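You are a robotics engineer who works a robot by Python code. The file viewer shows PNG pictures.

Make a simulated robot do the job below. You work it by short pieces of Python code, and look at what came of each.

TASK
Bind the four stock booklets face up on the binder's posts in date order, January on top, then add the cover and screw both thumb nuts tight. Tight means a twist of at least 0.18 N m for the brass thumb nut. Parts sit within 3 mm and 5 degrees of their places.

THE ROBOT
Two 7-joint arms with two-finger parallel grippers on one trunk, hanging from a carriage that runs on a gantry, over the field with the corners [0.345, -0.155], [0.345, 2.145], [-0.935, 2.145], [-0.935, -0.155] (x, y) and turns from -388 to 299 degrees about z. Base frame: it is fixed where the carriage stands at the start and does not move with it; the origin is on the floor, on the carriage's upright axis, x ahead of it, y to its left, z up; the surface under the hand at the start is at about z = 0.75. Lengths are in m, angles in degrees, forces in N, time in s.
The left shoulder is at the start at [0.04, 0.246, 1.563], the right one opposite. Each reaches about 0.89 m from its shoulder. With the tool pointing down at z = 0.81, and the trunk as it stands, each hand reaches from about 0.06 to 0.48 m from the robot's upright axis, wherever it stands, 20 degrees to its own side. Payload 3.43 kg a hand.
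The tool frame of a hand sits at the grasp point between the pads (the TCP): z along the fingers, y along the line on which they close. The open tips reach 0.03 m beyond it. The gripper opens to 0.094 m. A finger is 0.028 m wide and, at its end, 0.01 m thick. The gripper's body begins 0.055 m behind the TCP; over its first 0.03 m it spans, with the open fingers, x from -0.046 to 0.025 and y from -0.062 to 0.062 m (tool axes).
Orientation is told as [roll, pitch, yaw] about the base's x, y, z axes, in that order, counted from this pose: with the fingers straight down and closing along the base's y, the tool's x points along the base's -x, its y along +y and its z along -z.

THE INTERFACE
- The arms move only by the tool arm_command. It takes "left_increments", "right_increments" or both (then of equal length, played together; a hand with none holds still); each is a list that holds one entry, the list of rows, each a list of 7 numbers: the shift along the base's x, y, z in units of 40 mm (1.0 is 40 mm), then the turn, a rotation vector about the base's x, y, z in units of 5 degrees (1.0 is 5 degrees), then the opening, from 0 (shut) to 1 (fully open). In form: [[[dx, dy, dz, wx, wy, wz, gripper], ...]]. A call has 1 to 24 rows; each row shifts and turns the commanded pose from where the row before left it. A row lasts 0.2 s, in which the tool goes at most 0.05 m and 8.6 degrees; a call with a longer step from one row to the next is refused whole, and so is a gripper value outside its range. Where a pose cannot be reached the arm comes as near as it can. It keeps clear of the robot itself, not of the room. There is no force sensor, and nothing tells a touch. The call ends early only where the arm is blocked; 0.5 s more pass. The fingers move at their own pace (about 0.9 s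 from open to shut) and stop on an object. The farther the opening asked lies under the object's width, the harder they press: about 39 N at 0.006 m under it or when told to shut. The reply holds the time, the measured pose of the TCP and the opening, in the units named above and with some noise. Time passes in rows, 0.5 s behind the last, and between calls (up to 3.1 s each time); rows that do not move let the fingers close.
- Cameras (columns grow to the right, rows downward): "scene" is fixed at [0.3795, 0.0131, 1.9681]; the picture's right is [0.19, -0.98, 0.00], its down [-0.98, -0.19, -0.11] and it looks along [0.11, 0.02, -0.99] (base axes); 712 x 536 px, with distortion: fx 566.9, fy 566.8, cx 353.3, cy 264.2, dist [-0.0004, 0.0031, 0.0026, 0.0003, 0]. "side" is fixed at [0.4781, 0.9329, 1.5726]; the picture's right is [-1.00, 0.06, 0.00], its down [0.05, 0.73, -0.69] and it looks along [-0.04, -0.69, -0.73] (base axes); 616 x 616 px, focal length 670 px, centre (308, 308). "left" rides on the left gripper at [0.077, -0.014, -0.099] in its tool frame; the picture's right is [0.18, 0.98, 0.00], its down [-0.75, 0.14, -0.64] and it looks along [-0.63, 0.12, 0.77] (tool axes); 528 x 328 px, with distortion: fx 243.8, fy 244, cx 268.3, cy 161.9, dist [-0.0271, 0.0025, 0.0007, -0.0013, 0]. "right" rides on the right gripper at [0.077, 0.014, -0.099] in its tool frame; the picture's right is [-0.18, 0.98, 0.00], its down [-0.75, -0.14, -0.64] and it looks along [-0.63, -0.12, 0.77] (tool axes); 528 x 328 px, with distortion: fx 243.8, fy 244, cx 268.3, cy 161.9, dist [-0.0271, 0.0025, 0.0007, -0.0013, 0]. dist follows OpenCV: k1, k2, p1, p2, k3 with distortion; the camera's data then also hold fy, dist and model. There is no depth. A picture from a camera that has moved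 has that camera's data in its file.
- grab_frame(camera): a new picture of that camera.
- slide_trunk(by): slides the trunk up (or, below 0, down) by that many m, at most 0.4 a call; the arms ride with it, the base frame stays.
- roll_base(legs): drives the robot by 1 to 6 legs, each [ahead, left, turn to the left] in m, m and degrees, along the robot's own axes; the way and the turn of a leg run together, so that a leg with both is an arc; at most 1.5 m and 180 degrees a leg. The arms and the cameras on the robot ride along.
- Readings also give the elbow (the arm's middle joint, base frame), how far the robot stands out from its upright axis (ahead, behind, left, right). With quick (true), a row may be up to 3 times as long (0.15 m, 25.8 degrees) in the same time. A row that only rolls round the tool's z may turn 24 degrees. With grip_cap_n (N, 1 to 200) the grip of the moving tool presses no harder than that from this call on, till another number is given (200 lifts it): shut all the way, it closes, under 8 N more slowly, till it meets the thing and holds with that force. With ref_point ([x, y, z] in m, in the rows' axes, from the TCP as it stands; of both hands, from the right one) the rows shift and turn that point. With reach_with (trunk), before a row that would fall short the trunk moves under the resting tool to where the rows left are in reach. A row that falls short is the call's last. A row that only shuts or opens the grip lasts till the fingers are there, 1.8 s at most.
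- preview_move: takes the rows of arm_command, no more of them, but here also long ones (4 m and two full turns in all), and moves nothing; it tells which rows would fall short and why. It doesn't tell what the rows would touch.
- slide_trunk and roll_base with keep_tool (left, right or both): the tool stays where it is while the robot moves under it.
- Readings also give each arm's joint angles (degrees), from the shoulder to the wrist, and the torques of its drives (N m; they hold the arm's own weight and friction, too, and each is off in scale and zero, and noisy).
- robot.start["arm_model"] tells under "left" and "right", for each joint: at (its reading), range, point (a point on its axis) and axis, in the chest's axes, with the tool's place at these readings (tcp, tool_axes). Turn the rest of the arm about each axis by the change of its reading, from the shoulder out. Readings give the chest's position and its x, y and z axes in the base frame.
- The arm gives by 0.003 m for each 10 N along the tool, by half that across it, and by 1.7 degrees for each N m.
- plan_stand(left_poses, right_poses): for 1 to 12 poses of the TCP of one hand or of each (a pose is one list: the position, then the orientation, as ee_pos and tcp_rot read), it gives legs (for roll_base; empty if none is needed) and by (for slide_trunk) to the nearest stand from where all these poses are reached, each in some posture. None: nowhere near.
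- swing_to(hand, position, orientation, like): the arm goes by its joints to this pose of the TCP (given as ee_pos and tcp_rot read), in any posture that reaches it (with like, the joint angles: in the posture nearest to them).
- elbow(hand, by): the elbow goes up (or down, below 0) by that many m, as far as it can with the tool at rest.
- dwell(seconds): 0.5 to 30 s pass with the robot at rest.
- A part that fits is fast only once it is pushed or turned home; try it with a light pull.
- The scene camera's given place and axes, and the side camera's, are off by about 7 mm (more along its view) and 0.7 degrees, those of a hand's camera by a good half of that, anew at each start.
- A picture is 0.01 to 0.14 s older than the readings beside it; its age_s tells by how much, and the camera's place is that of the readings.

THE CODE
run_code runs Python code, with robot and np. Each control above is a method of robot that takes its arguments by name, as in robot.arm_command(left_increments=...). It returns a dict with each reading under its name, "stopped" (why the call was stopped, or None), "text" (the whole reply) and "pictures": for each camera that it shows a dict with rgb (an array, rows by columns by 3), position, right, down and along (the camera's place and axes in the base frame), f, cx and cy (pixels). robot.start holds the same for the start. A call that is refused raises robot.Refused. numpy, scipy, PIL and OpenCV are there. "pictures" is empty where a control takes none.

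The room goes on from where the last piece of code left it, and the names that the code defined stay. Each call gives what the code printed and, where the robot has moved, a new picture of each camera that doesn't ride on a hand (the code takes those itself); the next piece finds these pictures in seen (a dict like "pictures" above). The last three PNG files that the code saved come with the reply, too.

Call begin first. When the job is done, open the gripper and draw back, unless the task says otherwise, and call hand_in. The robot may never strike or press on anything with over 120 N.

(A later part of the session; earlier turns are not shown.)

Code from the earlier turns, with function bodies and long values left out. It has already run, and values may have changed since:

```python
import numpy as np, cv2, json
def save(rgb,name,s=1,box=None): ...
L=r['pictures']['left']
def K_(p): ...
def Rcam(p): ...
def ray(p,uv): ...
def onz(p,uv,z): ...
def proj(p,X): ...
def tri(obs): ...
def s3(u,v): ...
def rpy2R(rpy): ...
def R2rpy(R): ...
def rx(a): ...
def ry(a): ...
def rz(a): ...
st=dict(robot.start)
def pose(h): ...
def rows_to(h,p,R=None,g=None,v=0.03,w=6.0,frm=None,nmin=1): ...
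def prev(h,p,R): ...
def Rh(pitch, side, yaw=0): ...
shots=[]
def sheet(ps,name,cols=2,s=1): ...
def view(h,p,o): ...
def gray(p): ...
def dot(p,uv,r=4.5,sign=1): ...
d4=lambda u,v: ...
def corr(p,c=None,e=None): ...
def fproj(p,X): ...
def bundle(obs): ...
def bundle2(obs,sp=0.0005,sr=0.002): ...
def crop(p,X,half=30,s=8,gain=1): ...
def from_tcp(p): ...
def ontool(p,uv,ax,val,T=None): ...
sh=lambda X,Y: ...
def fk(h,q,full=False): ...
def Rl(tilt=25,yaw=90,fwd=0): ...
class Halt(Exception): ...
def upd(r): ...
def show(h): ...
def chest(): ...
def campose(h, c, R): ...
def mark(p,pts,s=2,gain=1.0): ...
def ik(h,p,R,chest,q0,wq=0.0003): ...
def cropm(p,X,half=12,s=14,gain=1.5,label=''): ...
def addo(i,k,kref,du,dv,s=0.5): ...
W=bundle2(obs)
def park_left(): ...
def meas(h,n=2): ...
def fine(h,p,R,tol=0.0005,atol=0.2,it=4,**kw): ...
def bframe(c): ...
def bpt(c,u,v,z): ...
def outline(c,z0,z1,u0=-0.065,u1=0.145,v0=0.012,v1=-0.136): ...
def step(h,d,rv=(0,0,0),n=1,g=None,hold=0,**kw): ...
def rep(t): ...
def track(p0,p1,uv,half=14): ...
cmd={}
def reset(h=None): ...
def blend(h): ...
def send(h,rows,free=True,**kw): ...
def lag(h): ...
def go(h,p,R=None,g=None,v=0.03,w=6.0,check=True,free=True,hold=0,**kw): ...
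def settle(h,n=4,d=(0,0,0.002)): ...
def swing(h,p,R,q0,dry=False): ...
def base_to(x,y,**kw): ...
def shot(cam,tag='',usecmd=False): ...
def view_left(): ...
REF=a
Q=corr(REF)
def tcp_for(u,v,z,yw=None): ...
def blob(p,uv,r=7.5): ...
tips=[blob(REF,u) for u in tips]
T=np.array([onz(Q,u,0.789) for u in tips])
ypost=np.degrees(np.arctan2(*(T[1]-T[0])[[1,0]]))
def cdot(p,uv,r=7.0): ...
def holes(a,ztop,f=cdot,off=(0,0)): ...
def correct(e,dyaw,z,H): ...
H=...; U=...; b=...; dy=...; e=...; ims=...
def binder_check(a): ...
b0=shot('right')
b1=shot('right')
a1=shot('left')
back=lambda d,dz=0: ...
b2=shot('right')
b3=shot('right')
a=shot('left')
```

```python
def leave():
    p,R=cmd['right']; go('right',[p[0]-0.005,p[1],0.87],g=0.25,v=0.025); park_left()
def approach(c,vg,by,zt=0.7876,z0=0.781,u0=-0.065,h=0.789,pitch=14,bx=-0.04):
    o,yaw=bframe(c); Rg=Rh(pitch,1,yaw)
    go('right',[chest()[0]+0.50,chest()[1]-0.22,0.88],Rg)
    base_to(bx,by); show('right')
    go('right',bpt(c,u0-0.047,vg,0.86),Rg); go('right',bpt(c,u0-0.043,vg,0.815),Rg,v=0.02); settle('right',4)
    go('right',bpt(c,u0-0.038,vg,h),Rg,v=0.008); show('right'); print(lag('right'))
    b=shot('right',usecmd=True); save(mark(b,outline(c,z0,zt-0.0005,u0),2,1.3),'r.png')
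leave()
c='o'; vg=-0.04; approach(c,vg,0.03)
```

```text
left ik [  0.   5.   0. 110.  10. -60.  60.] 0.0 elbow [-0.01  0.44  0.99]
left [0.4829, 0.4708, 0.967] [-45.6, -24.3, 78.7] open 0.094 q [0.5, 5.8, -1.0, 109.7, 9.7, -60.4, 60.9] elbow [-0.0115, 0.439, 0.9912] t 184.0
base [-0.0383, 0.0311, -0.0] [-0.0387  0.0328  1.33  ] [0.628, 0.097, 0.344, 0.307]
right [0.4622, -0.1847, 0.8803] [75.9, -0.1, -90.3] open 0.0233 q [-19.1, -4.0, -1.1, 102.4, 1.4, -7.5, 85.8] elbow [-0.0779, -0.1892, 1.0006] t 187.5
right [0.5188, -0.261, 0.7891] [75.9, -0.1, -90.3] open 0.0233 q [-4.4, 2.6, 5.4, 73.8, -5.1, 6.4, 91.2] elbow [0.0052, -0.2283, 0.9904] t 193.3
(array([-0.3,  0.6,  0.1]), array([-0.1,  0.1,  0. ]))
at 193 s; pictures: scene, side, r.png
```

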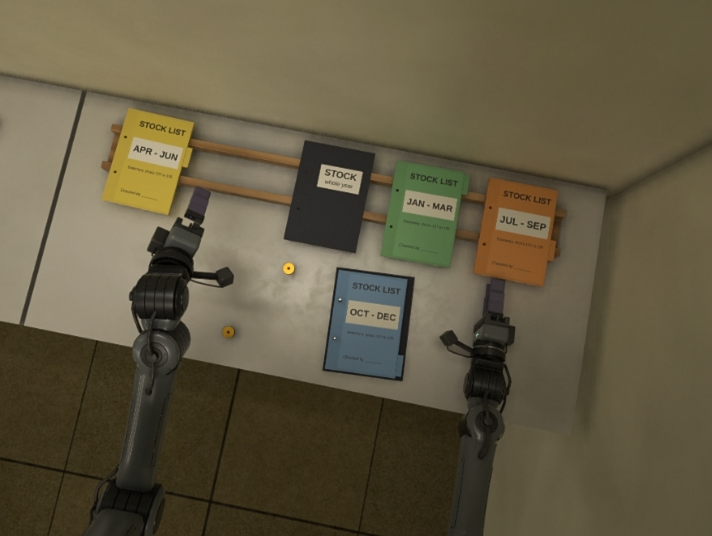

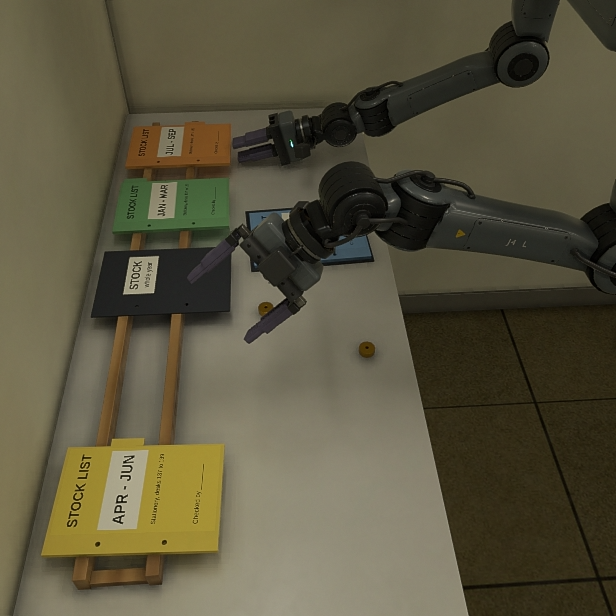

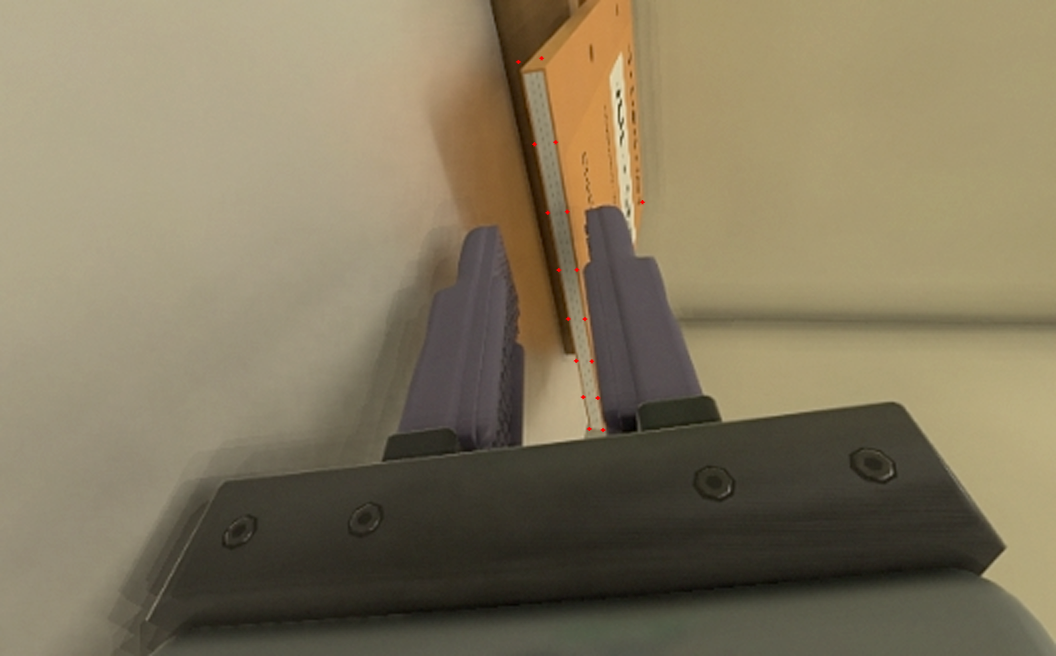

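```python
p=shots[-1]
for n,uv in[('low tip out',(470,231)),('low tip in',(498,227)),('low step thin',(457,286)),('low step thick',(435,292)),('up step thick',(654,258)),('up step thin',(635,256)),('up tip in',(587,209)),('up tip out',(620,208)),('low base',(399,430))]:
    print(n,ontool(p,(uv[0]/2-.25,uv[1]/2-.25),0,0.014))
def pick(c,vg,u0=-0.065,h=0.789,zmid=0.7843,pitch=14,du=-0.006):
    o,yaw=bframe(c)
    go('right',bpt(c,u0+du-0.001,vg,h),Rh(pitch,1,yaw),v=0.005); print(lag('right')); b0=shot('right',usecmd=True)
    go('right',bpt(c,u0+du,vg,zmid+0.017),Rh(6,1,yaw),v=0.003,w=2)
    step('right',(0,0,0),g=0.0,hold=2); print(st['right_opening'],lag('right')); b1=shot('right')
    go('right',bpt(c,u0+du,vg,0.815),Rh(4,1,yaw),v=0.004,w=1); go('right',bpt(c,u0+du-0.006,vg,0.85),Rh(0,1,yaw),v=0.01,w=1.5); print(st['right_opening'],lag('right'))
    b=shot('right',usecmd=True); sheet([b0,b1,b],'r.png',3,1)
    return u0+du
ug=pick(c,vg)
```

```text
low tip out [ 0.014  -0.0203  0.0268]
low tip in [ 0.014  -0.012   0.0263]
low step thin [ 0.014  -0.0206 -0.0001]
low step thick [ 0.014  -0.026  -0.0012]
up step thick [ 0.014   0.0264 -0.0016]
up step thin [0.014  0.0223 0.0005]
up tip in [0.014  0.0133 0.0278]
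up tip out [0.014  0.0222 0.0251]
low base [ 0.014  -0.0258 -0.0426]
(array([-0.5,  0. ,  0.4]), array([-0.1,  0.1,  0. ]))
0.0063 (array([-0.8,  0.6,  0.1]), array([-0. , -0.3,  0.1]))
0.0063 (array([-0.8,  0.3, -0.8]), array([ 0.4, -0. , -0.3]))
at 200 s; pictures: scene, side, r.png
```

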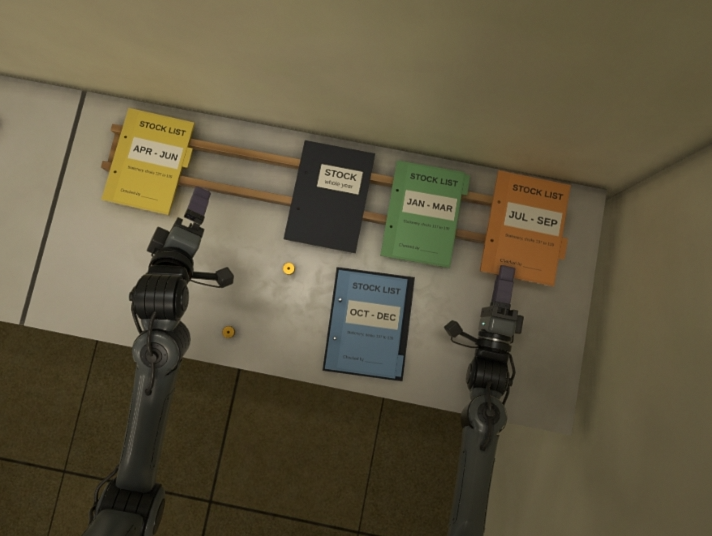

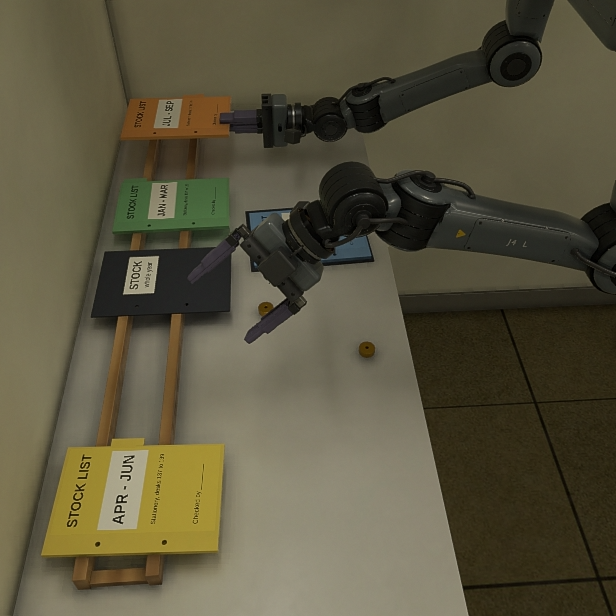

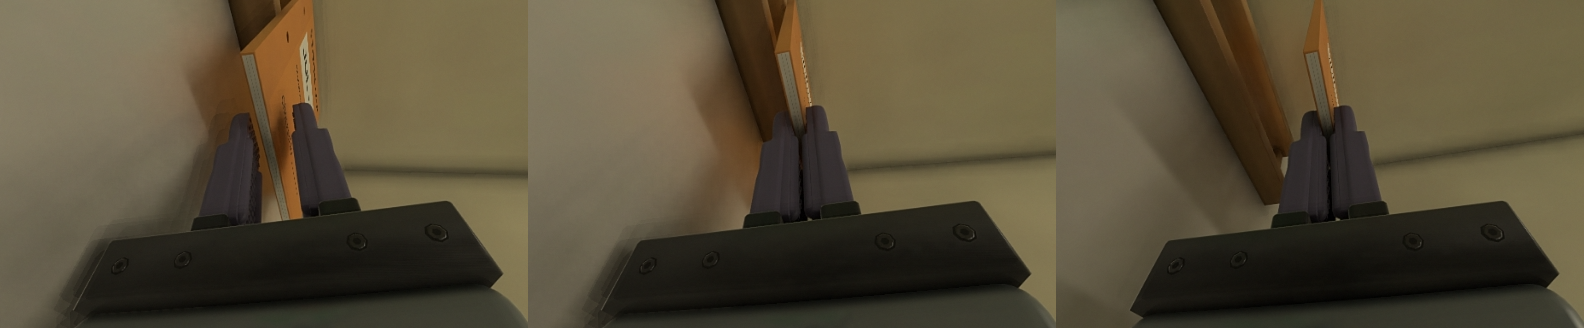

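```python
def carry(vg=-0.04,z=0.808):
    go('right',[chest()[0]+0.42,chest()[1]-0.235,0.86],Rh(0,1,ypost),v=0.02)
    base_to(-0.08,0.16)
    p=tcp_for(-0.071,vg-0.045,0.845); go('right',p,Rh(0,1,ypost),v=0.02); p[2]=z; go('right',p,v=0.01); show('right')
    view_left()
carry()
REF=shot('left'); Q=corr(REF)
save(mark(REF,[],2.5),'l.png')
t0=[fproj(Q,t-[0.003,0,0])[0] for t in T]
tb=[blob(REF,u) for u in t0]; tc=[cdot(REF,u) for u in t0]; print(t0,tb,tc)
sheet([cropm(REF,u,12,18) for u in t0],'c.png',2)
```

```text
base [-0.0816, 0.1602, 0.6] [-0.0816  0.1642  1.3298] [0.628, 0.164, 0.345, 0.304]
right [0.3068, -0.0416, 0.8074] [90.1, -0.1, -87.0] open 0.0063 q [-28.9, -3.3, -0.5, 87.8, -4.4, 31.0, 84.5] elbow [-0.1752, -0.0627, 1.0193] t 207.2
left [0.4338, 0.0991, 0.8636] [-17.0, 9.8, 85.1] open 0.094 q [17.4, -9.7, -31.6, 78.4, -7.8, -78.6, 127.2] elbow [0.0832, 0.3398, 1.0232] t 214.2
[array([398.2329,  72.2178]), array([279.3019,  55.9136])] [array([400.59 ,  73.055]), array([287.636 ,  54.3625])] [array([397.5002,  70.7258]), array([281.3293,  55.3747])]
at 214 s; pictures: scene, side, l.png, c.png
```

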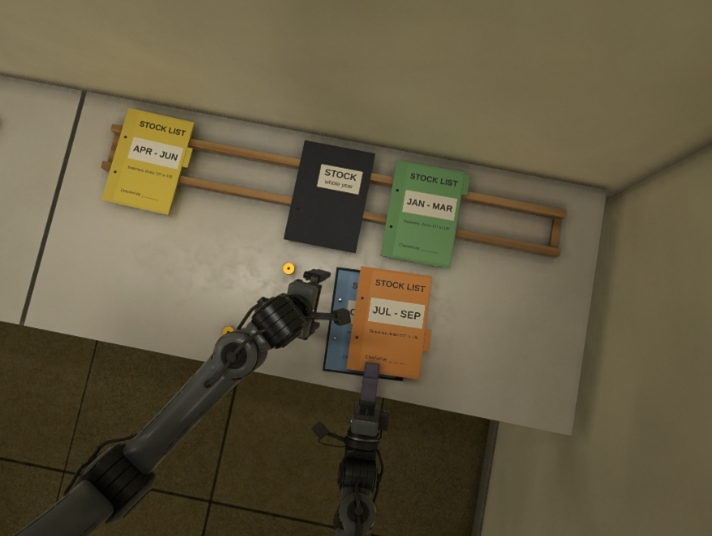

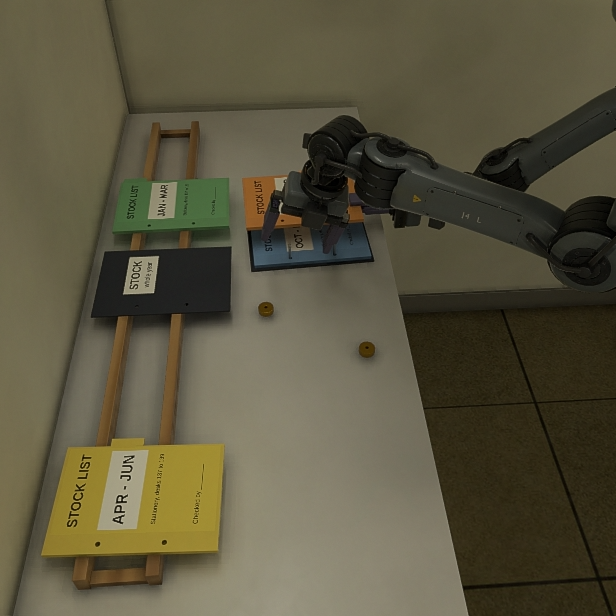

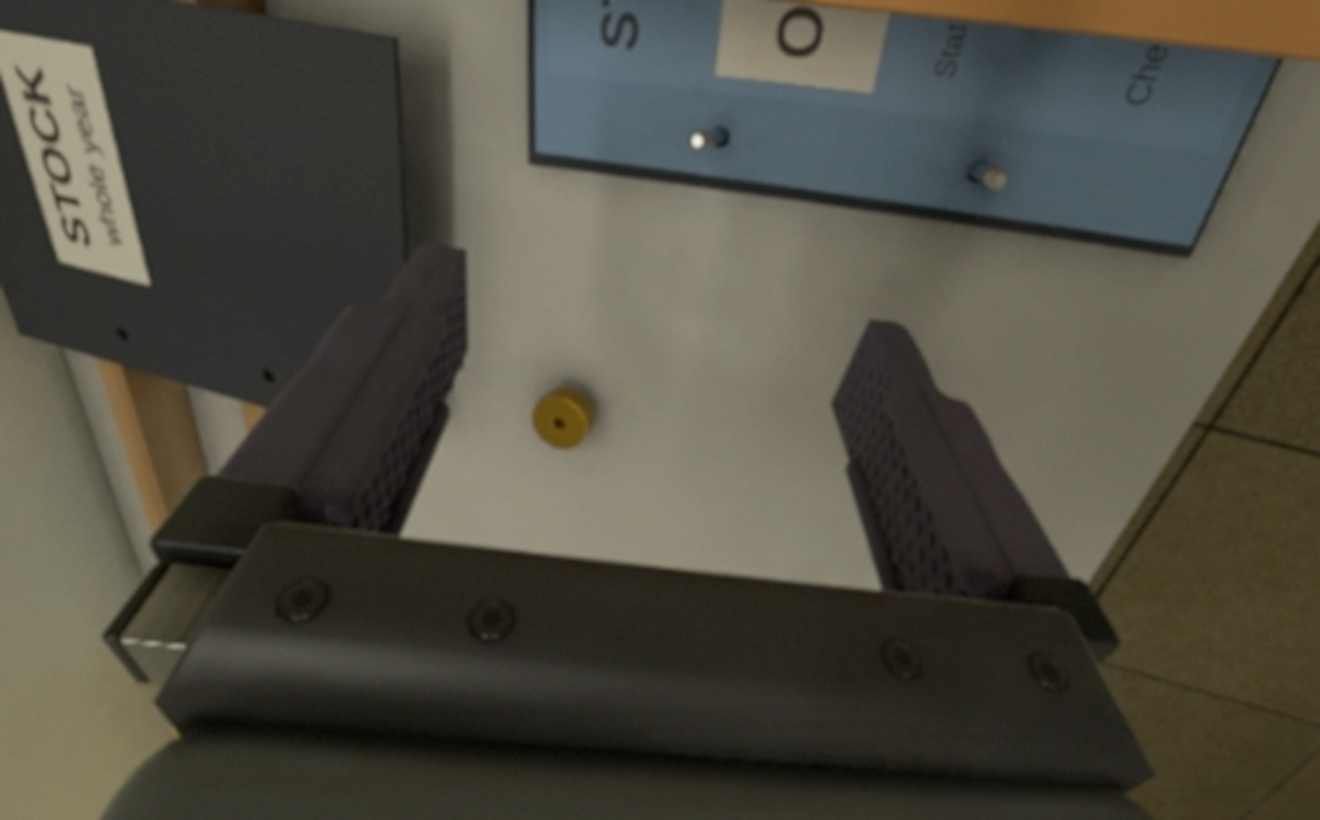

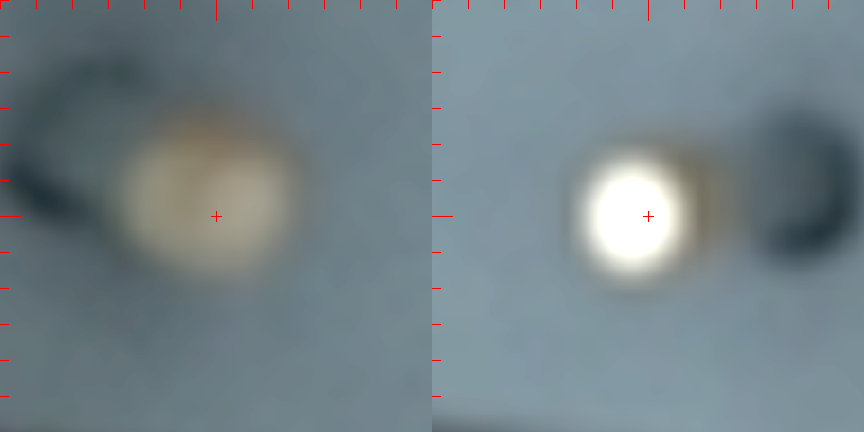

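```python
def set_tips(us):
    global tips,T,ypost
    tips=[np.array(u,float) for u in us]; T=np.array([onz(Q,u,0.789) for u in tips]); ypost=np.degrees(np.arctan2(*(T[1]-T[0])[[1,0]]))
    print(T,np.linalg.norm(T[1]-T[0]).round(4),round(ypost,2))
set_tips([t0[0]+[-0.6,-1.2],t0[1]+[0.2,-0.15]])
def over(ug,vg,f=cdot,th=0.0063):
    global H
    go('right',tcp_for(ug-0.002,vg-0.002,0.807),Rh(0,1,ypost),v=0.01); upd(robot.dwell(seconds=0.5))
    a=shot('left'); e,dy,H,U=holes(a,0.8075+th/2,f); ims=[cropm(a,u) for u in U]+[crop(shot('right'),[255,40],28,6,1.4)]
    assert np.abs(e).max()<0.005 and abs(dy)<2
    correct(e,dy,0.7978+th/2,H)
    a=shot('left'); b=shot('right',usecmd=True); e,dy,H,U=holes(a,0.7983+th,f)
    sheet(ims+[cropm(a,u) for u in U]+[crop(b,[255,40],28,6,1.4)],'c.png',3,1.4); return e,dy
e,dy=over(ug,vg)
```

```text
[[0.3707 0.0486 0.789 ]
 [0.4505 0.0535 0.789 ]] 0.08 3.48
hole->post mm [[-3.56, 0.8], [-2.63, 1.13]] mean [-3.09  0.96] dyaw 0.19 spacing 0.0791 zfit 0.8087 drift [array([ 0.13, -0.16]), array([ 0.03, -0.1 ])]
hole->post mm [[-0.92, 0.1], [0.25, 0.47]] mean [-0.33  0.28] dyaw 0.22 spacing 0.0788 zfit 0.8021 drift [array([ 0.14, -0.28]), array([-0.03, -0.17])]
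at 217 s; pictures: scene, side, c.png
```

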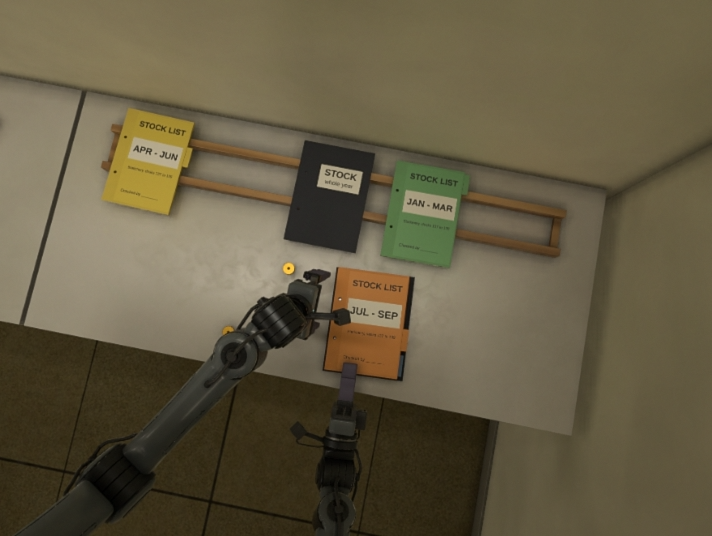

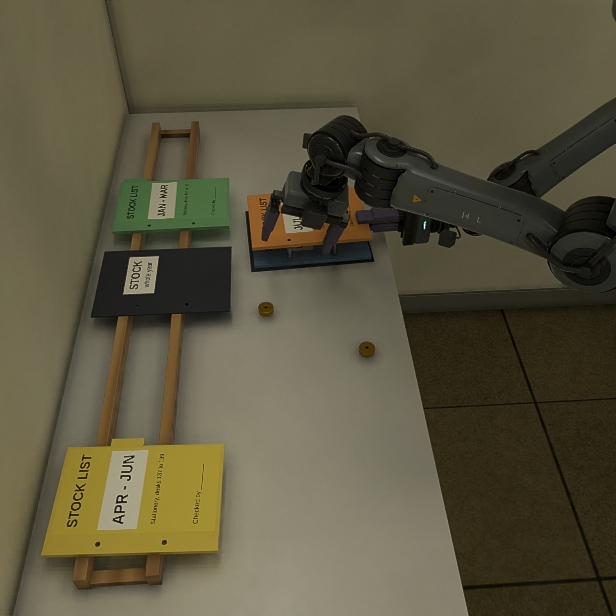

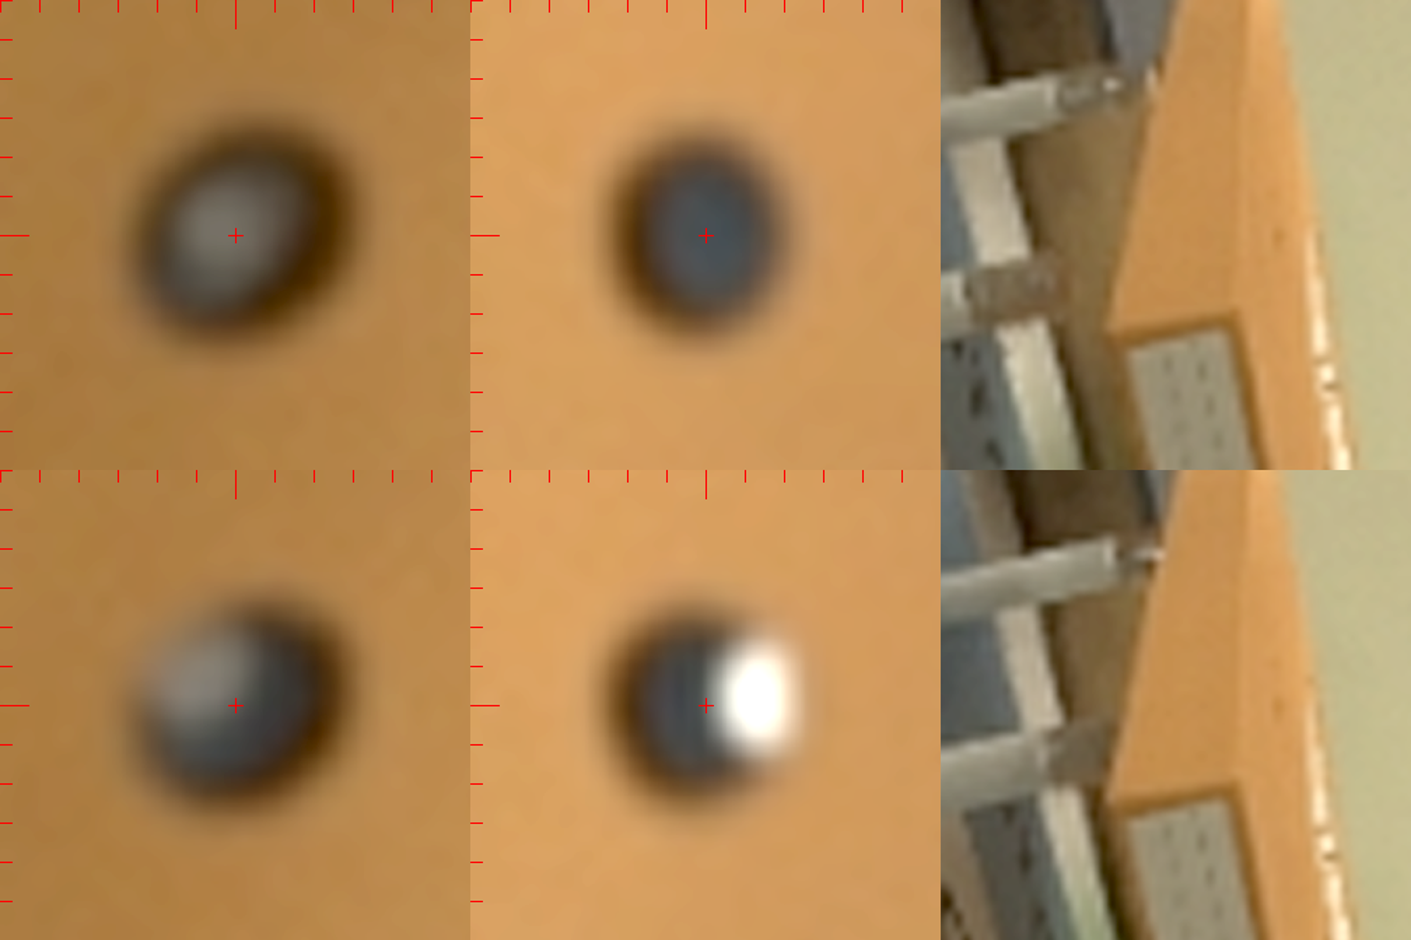

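```python
def down_on(e,dy,f=cdot,th=0.0063,z2=0.786):
    correct(e,dy,0.7908+th/2,H); print(lag('right'))
    a1=shot('left'); b1=shot('right'); e,dy,H1,U=holes(a1,0.7913+th,f)
    ims=[cropm(a1,u) for u in U]+[crop(b1,[255,40],28,6,1.4)]
    ok=np.abs(e).max()<0.0009
    if ok:
        correct([0,0],0,z2,H); print(lag('right'))
        a=shot('left'); b=shot('right'); e,dy,H1,U=holes(a,z2+th/2+0.0005,f)
        ims+=[cropm(a,u) for u in U]+[crop(b,[255,40],28,6,1.4)]
    sheet(ims,'c.png',3,1.4); return ok
down_on([-0.0002,0.00015],0.1)
```

```text
(array([-0.7,  1. , -2.1]), array([ 0.2, -0. ,  0.1]))
hole->post mm [[-0.34, -0.27], [0.7, -0.4]] mean [ 0.18 -0.34] dyaw -0.14 spacing 0.079 zfit 0.7953 drift [array([0.08, 0.08]), array([0.08, 0.07])]
(array([ 1.4, -0.2, -1.4]), array([0.2, 0.1, 0.2]))
hole->post mm [[-0.09, -0.36], [0.23, -0.58]] mean [ 0.07 -0.47] dyaw -0.18 spacing 0.0797 zfit 0.789 drift [array([0.06, 0.04]), array([ 0.07, -0.01])]
at 220 s; pictures: scene, side, c.png
```

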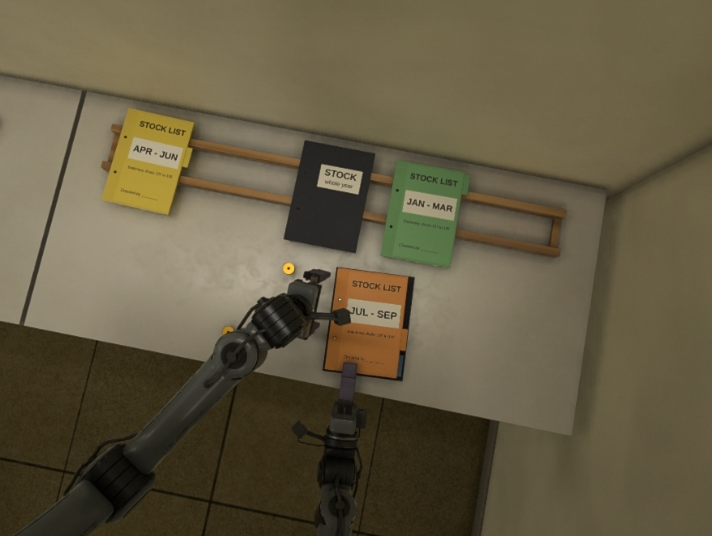

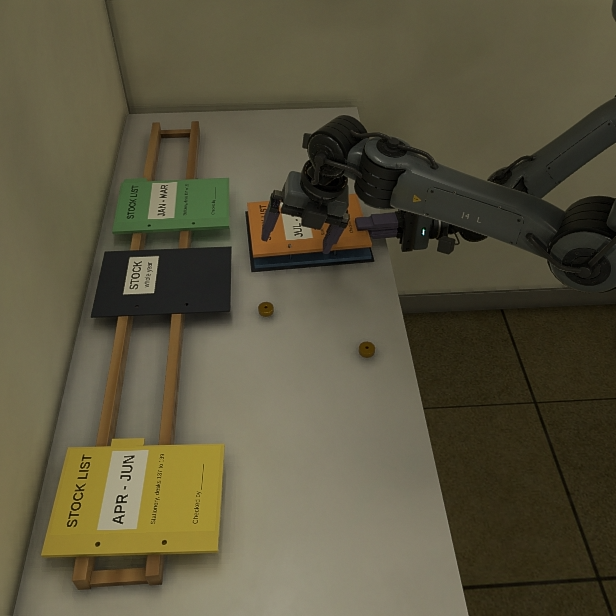

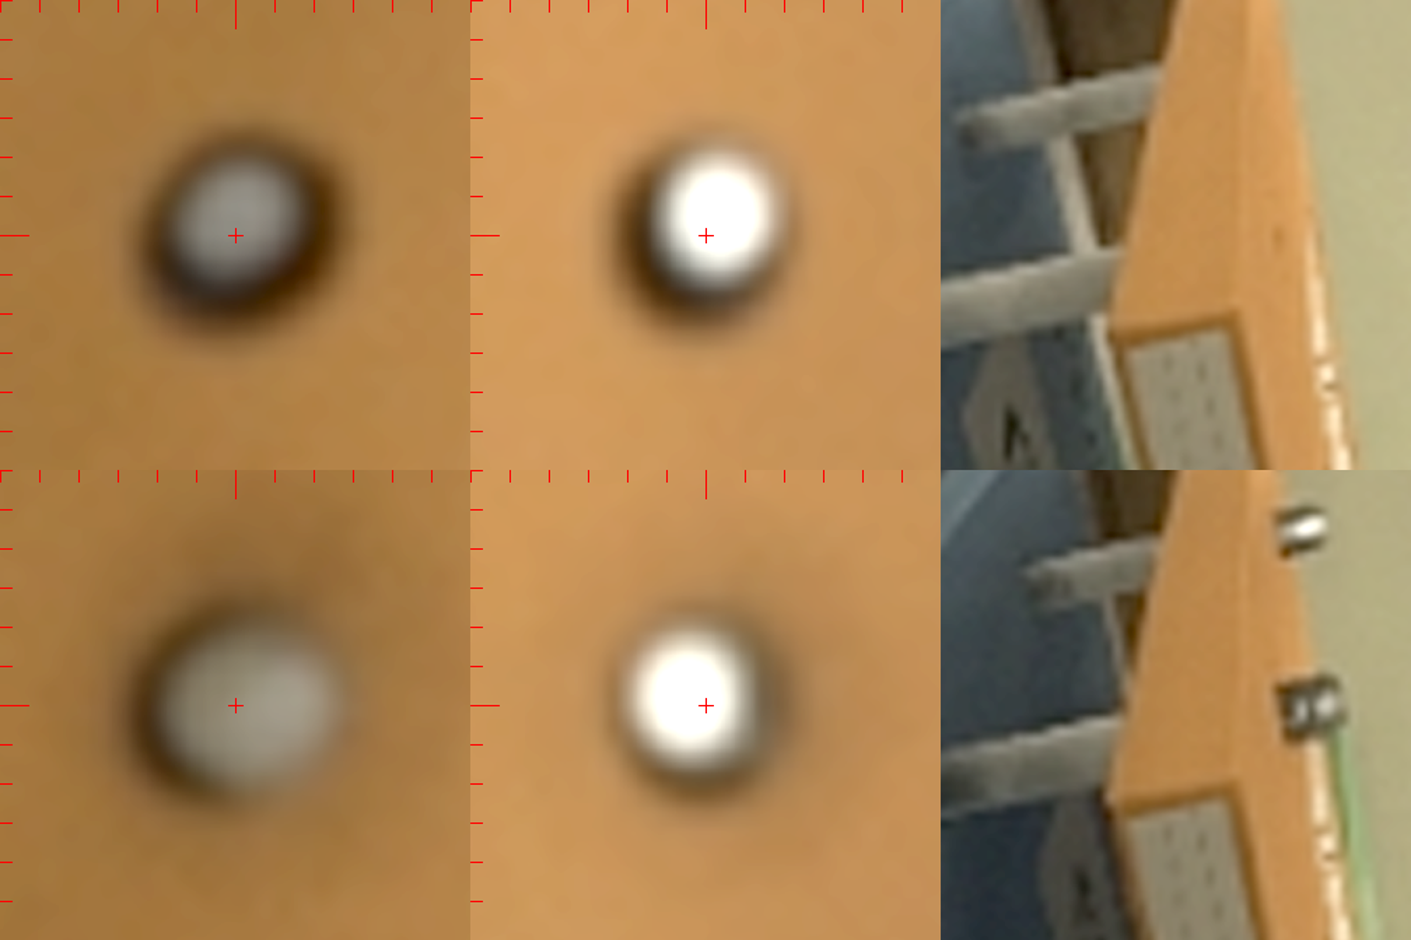

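```python
def release(z,g):
    correct([0,0],0,z,H); b0=shot('right')
    step('right',(0,0,0),g=g,hold=3); print(st['right_opening'],lag('right'))
    b1=shot('right'); a1=shot('left')
    go('right',back(0.014),v=0.003,free=False); b2=shot('right')
    go('right',back(0.024),v=0.003,free=False); upd(robot.dwell(seconds=0.5)); b3=shot('right'); a=shot('left')
    print('tips moved px',[(track(REF,a,u,4)-u).round(1) for u in tips[1:]],binder_check(a)); sheet([b0,b1,b2,b3,a1,a],'c.png',2,1.5)
release(0.7828,0.21)
```

```text
0.0203 (array([-0.1,  0.5, -1.7]), array([0.2, 0.1, 0.2]))
tips moved px [array([1.7, 0.7])] [array([1.5, 1.6]), array([1.8, 0.7])]
at 226 s; pictures: scene, side, c.png
```

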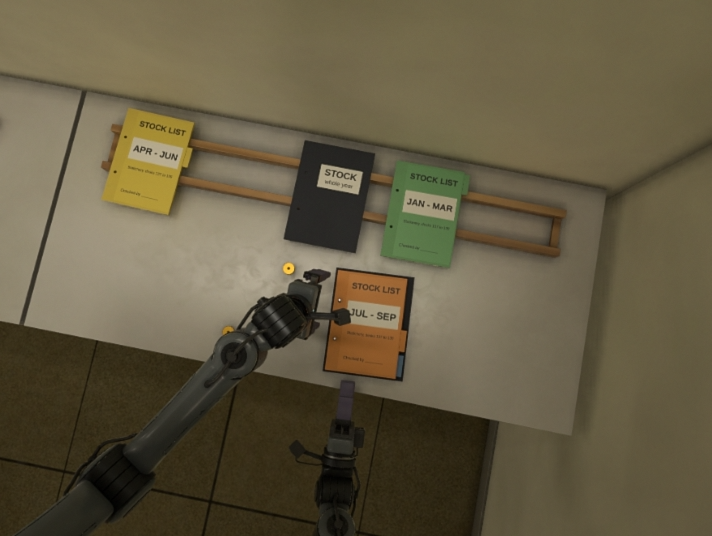

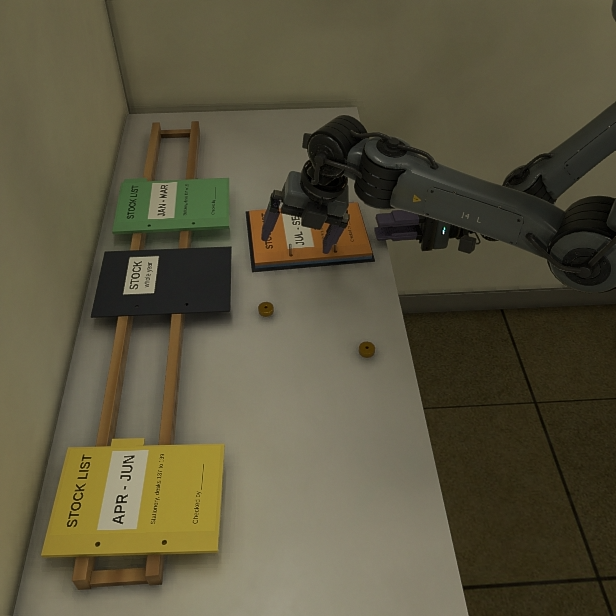

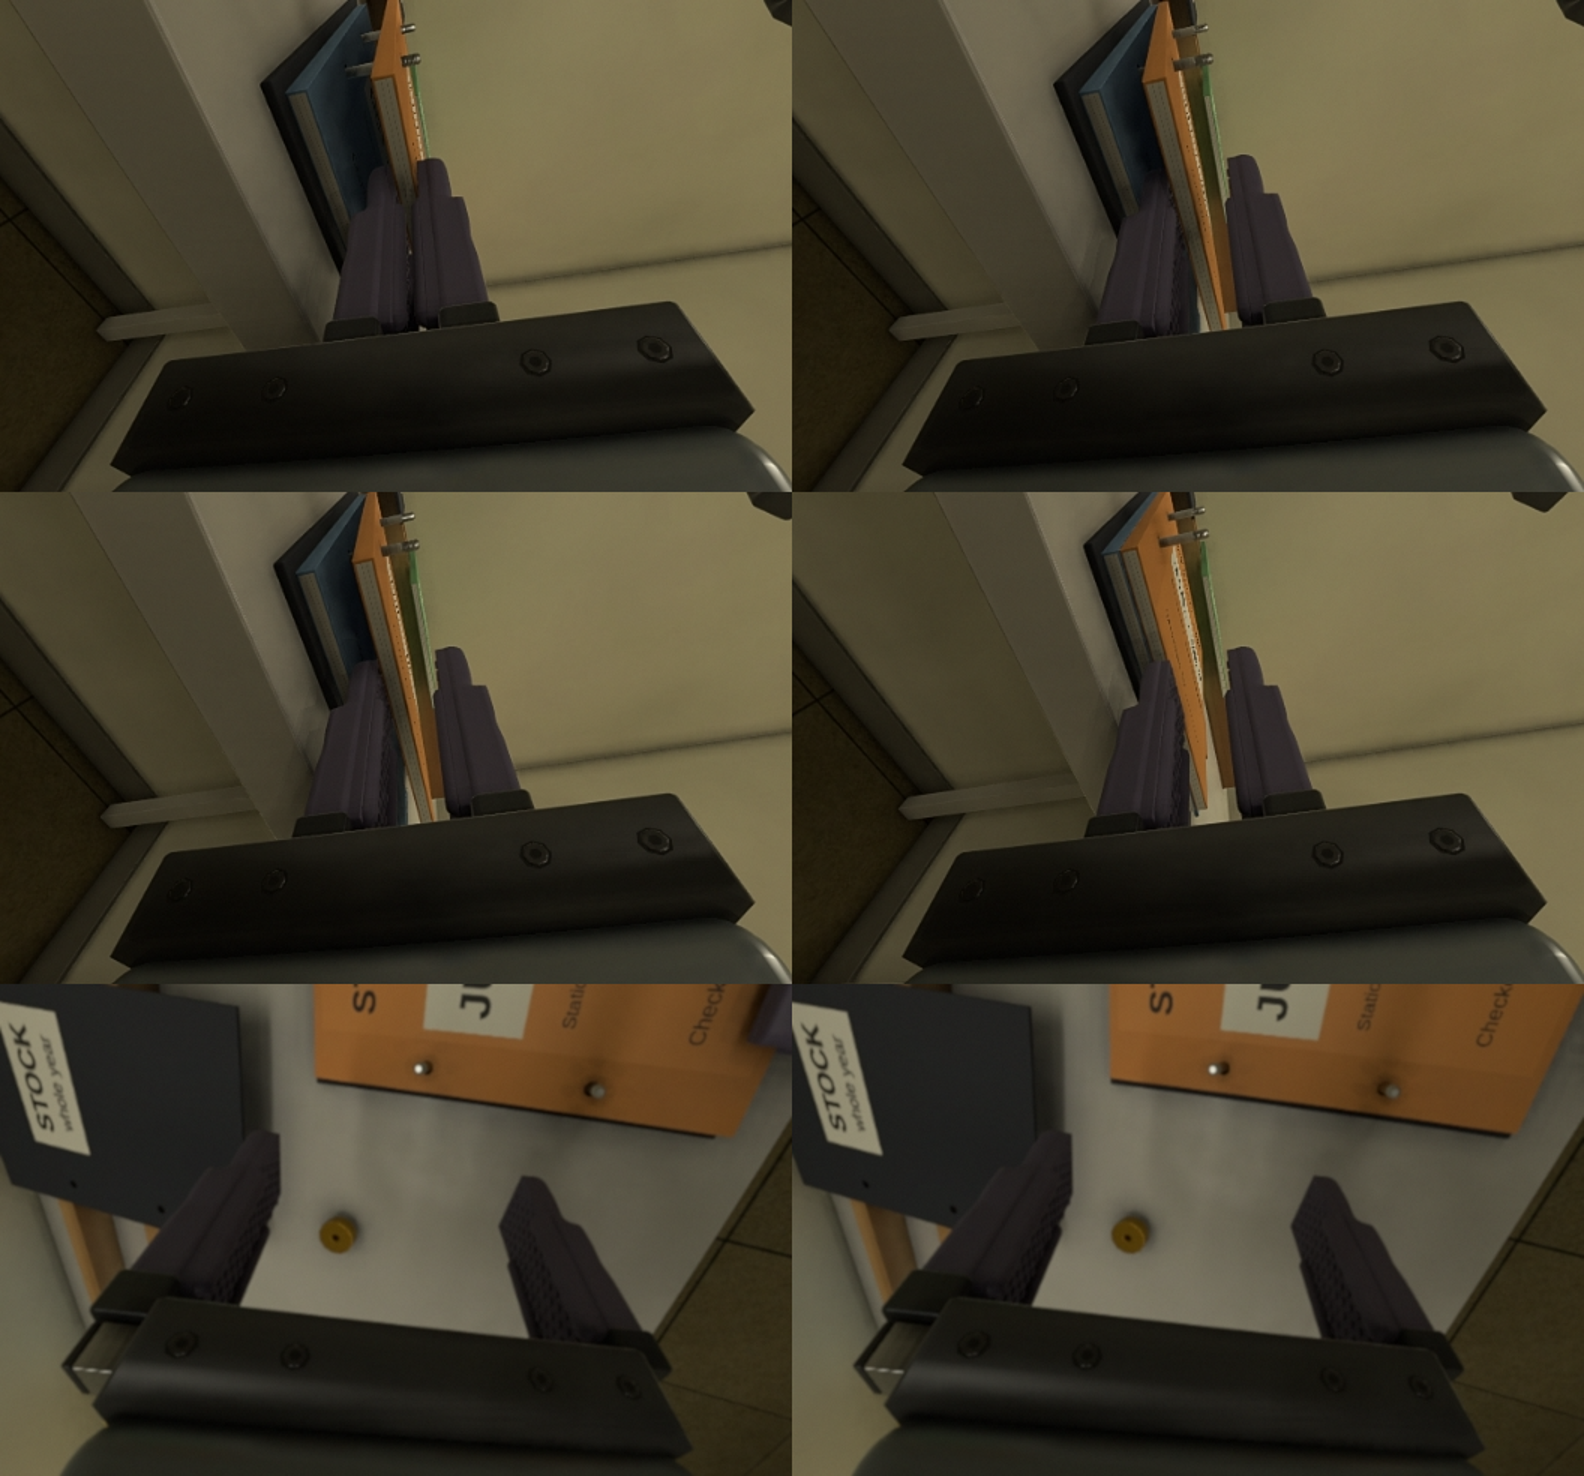

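```python
leave()
go('right',[chest()[0]+0.50,chest()[1]-0.22,0.88],Rh(14,1,-2))
base_to(-0.08,0.5)
p,R=cmd['left']; go('left',p+[-0.05,0,0.0],rpy2R([0,-25,75])); a=shot('left'); save(mark(a,[],2),'l.png'); go('left',p,R); show('left')
```

```text
left ik [  0.   5.   0. 110.  10. -60.  60.] 0.0 elbow [-0.01  0.44  0.99]
left [0.4841, 0.4726, 0.9661] [-46.0, -24.0, 78.8] open 0.094 q [0.3, 5.2, 0.0, 109.5, 8.4, -59.8, 61.3] elbow [-0.0116, 0.4388, 0.995] t 230.3
base [-0.0744, 0.5042, -0.2] [-0.0773  0.5061  1.3304] [0.628, 0.099, 0.347, 0.309]
left [0.4903, 0.8083, 0.9663] [-45.9, -24.0, 78.3] open 0.094 q [0.5, 1.6, 2.4, 109.6, 9.2, -59.7, 56.3] elbow [-0.0003, 0.7625, 0.992] t 239.0
at 239 s; pictures: scene, side, l.png
```

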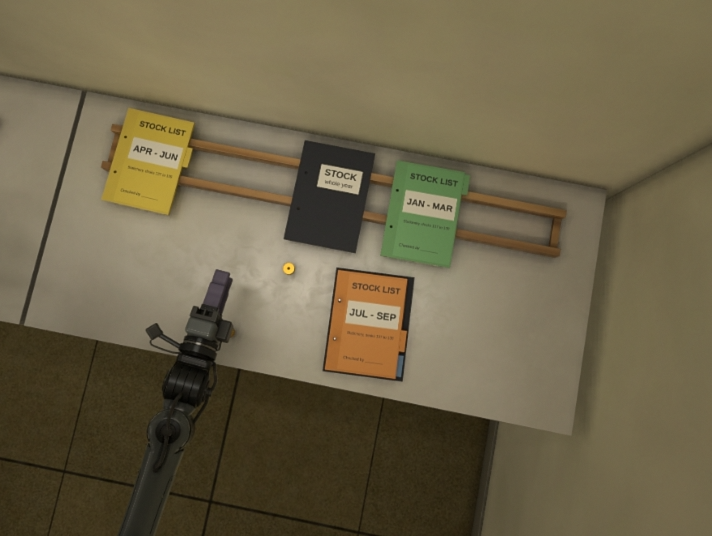

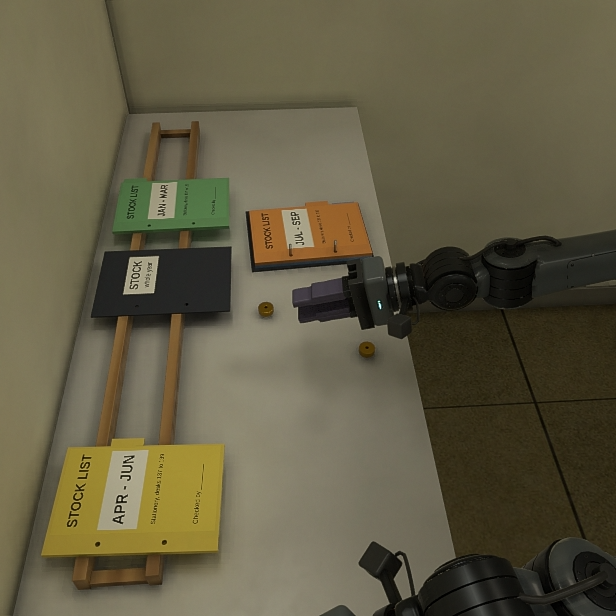

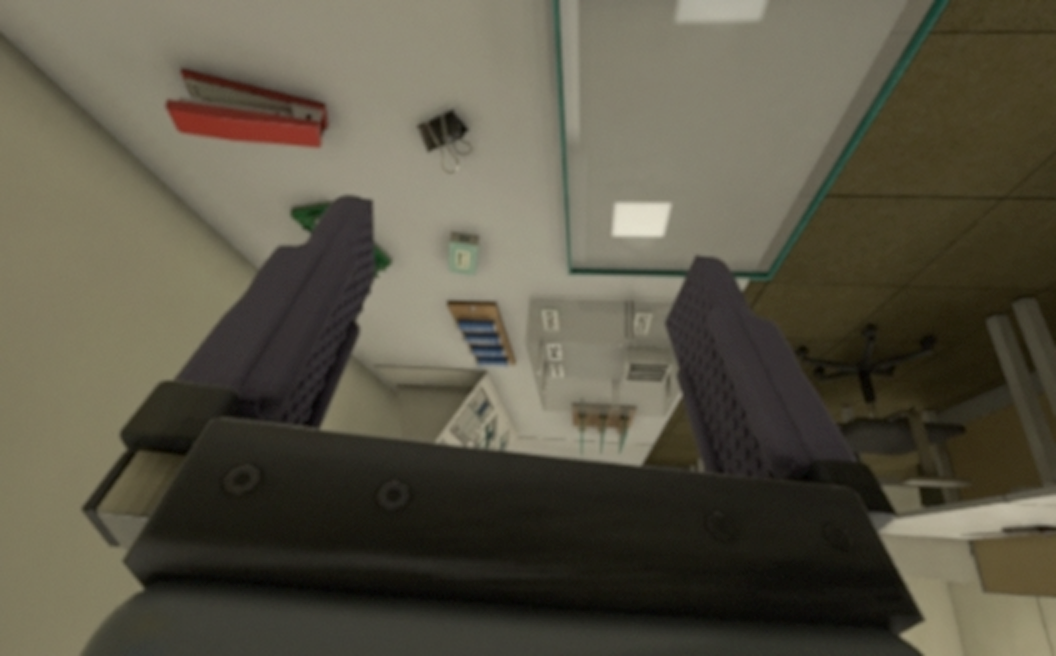

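```python
L0=dict(L); L0['cam']='left'; qa=corr(a)
o1,d1=ray(qa,(556/2,10/2)); _,d2=ray(qa,(570/2,271/2)); n=np.cross(d1,d2)
o,d=ray(corr(L0),(986/2,240/2)); X=o+d*((o1-o)@n)/(d@n); print('tray corner',X)
for uv in[(570,271),(773,276),(940,5)]: print(onz(qa,(uv[0]/2,uv[1]/2),X[2]))
print('organizer near foot',onz(qa,(530/2,300/2),0.75),onz(qa,(680/2,303/2),0.75))
print(fk('left',st['left_joint angles'],True)[2]+chest())
```

```text
tray corner [0.4496 0.8361 0.7583]
[0.4495 1.1094 0.7583]
[0.2535 1.1107 0.7583]
[0.2568 0.8526 0.7583]
organizer near foot [0.4984 1.1874 0.75  ] [0.3285 1.1851 0.75  ]
[[-0.037   0.6784  1.3307]
 [-0.037   0.7514  1.3307]
 [-0.0361  0.7542  1.2291]
 [-0.0028  0.7621  0.9923]
 [ 0.2735  0.7719  1.0606]
 [ 0.3454  0.7867  1.0875]
 [ 0.3872  0.7938  1.0525]]
at 239 s; pictures: none, as the robot has not moved
```

```python
c='y'; vg=-0.04; approach(c,vg,0.70,bx=-0.03)
```

```text
base [-0.0325, 0.7001, -0.3] [-0.0328  0.6998  1.3306] [0.628, 0.098, 0.347, 0.311]
right [0.466, 0.4782, 0.8816] [75.9, 0.1, -92.2] open 0.0231 q [-18.9, -7.8, 1.0, 102.0, 0.2, -6.9, 82.9] elbow [-0.0744, 0.5002, 1.0049] t 241.9
right [0.5216, 0.5416, 0.7887] [76.0, 0.0, -91.8] open 0.0231 q [-4.1, -9.7, -3.4, 72.1, 6.5, 8.3, 82.4] elbow [0.0151, 0.5142, 0.9955] t 247.2
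(array([ 0.3, -0.1, -0.3]), array([-0. , -0. ,  0.2]))
at 247 s; pictures: scene, side, r.png
```

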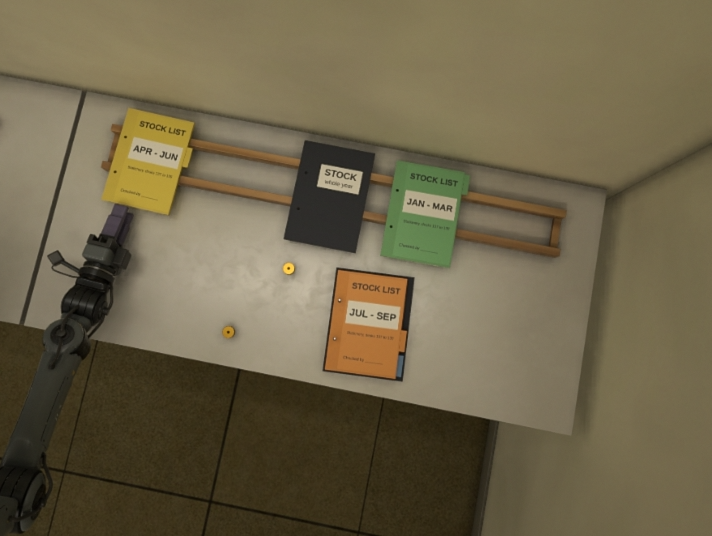

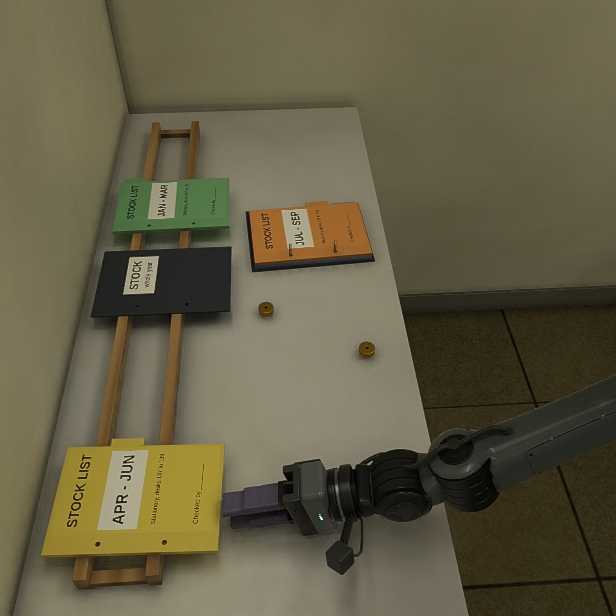

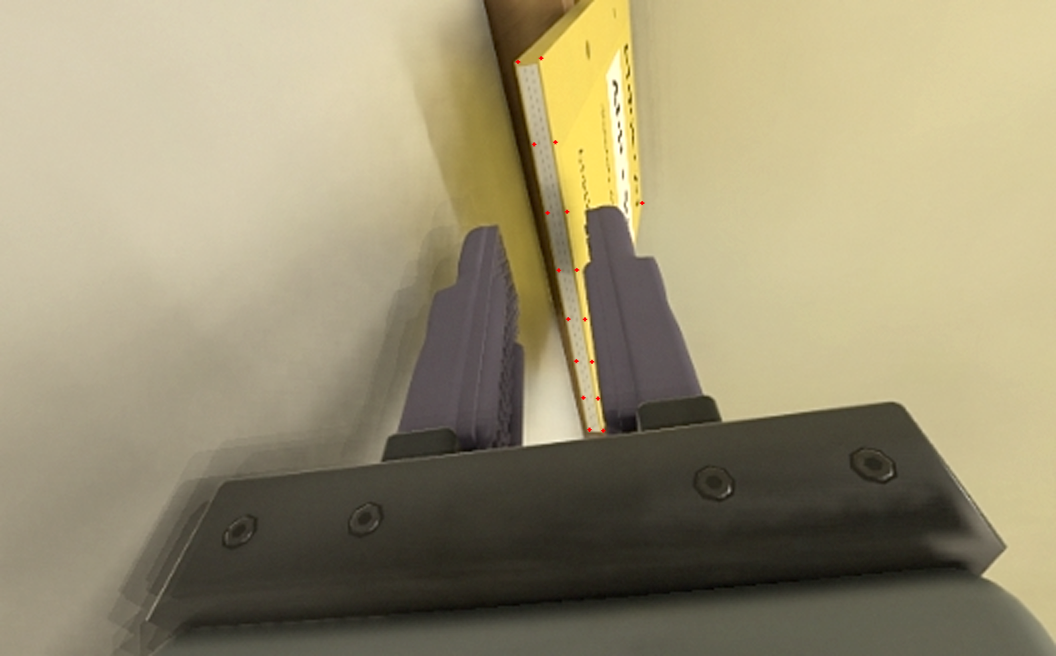

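```python
ug=pick(c,vg)
assert 0.005<st['right_opening']<0.008
carry()
def newref(dx=0.001):
    global REF,Q,t0
    REF=shot('left'); Q=corr(REF)
    t0=[cdot(REF,fproj(Q,t-[dx,0,0])[0]) for t in T]; print(t0)
    sheet([cropm(REF,u,12,18) for u in t0],'c.png',2)
newref()
```

```text
(array([-1.9, -0.5, -1.8]), array([-0. , -0. ,  0.2]))
0.0063 (array([-0.5,  0.1,  0.5]), array([-0.1, -0.2, -0.3]))
0.0063 (array([-0.5, -0.2,  0.3]), array([-0.2,  0. , -0.2]))
base [-0.0762, 0.1629, -0.1] [-0.0799  0.1623  1.3302] [0.627, 0.162, 0.347, 0.308]
right [0.3054, -0.0393, 0.8081] [89.9, -0.1, -86.5] open 0.0063 q [-29.4, -1.0, -3.5, 88.8, -1.3, 30.2, 86.7] elbow [-0.1761, -0.0754, 1.0177] t 262.5
left [0.4323, 0.0968, 0.8618] [-17.3, 9.9, 84.7] open 0.094 q [16.6, -9.2, -31.6, 79.4, -7.4, -78.2, 127.0] elbow [0.0843, 0.3407, 1.0188] t 269.0
[array([397.8577,  73.7558]), array([280.908 ,  59.1325])]
at 269 s; pictures: scene, side, r.png, c.png
```

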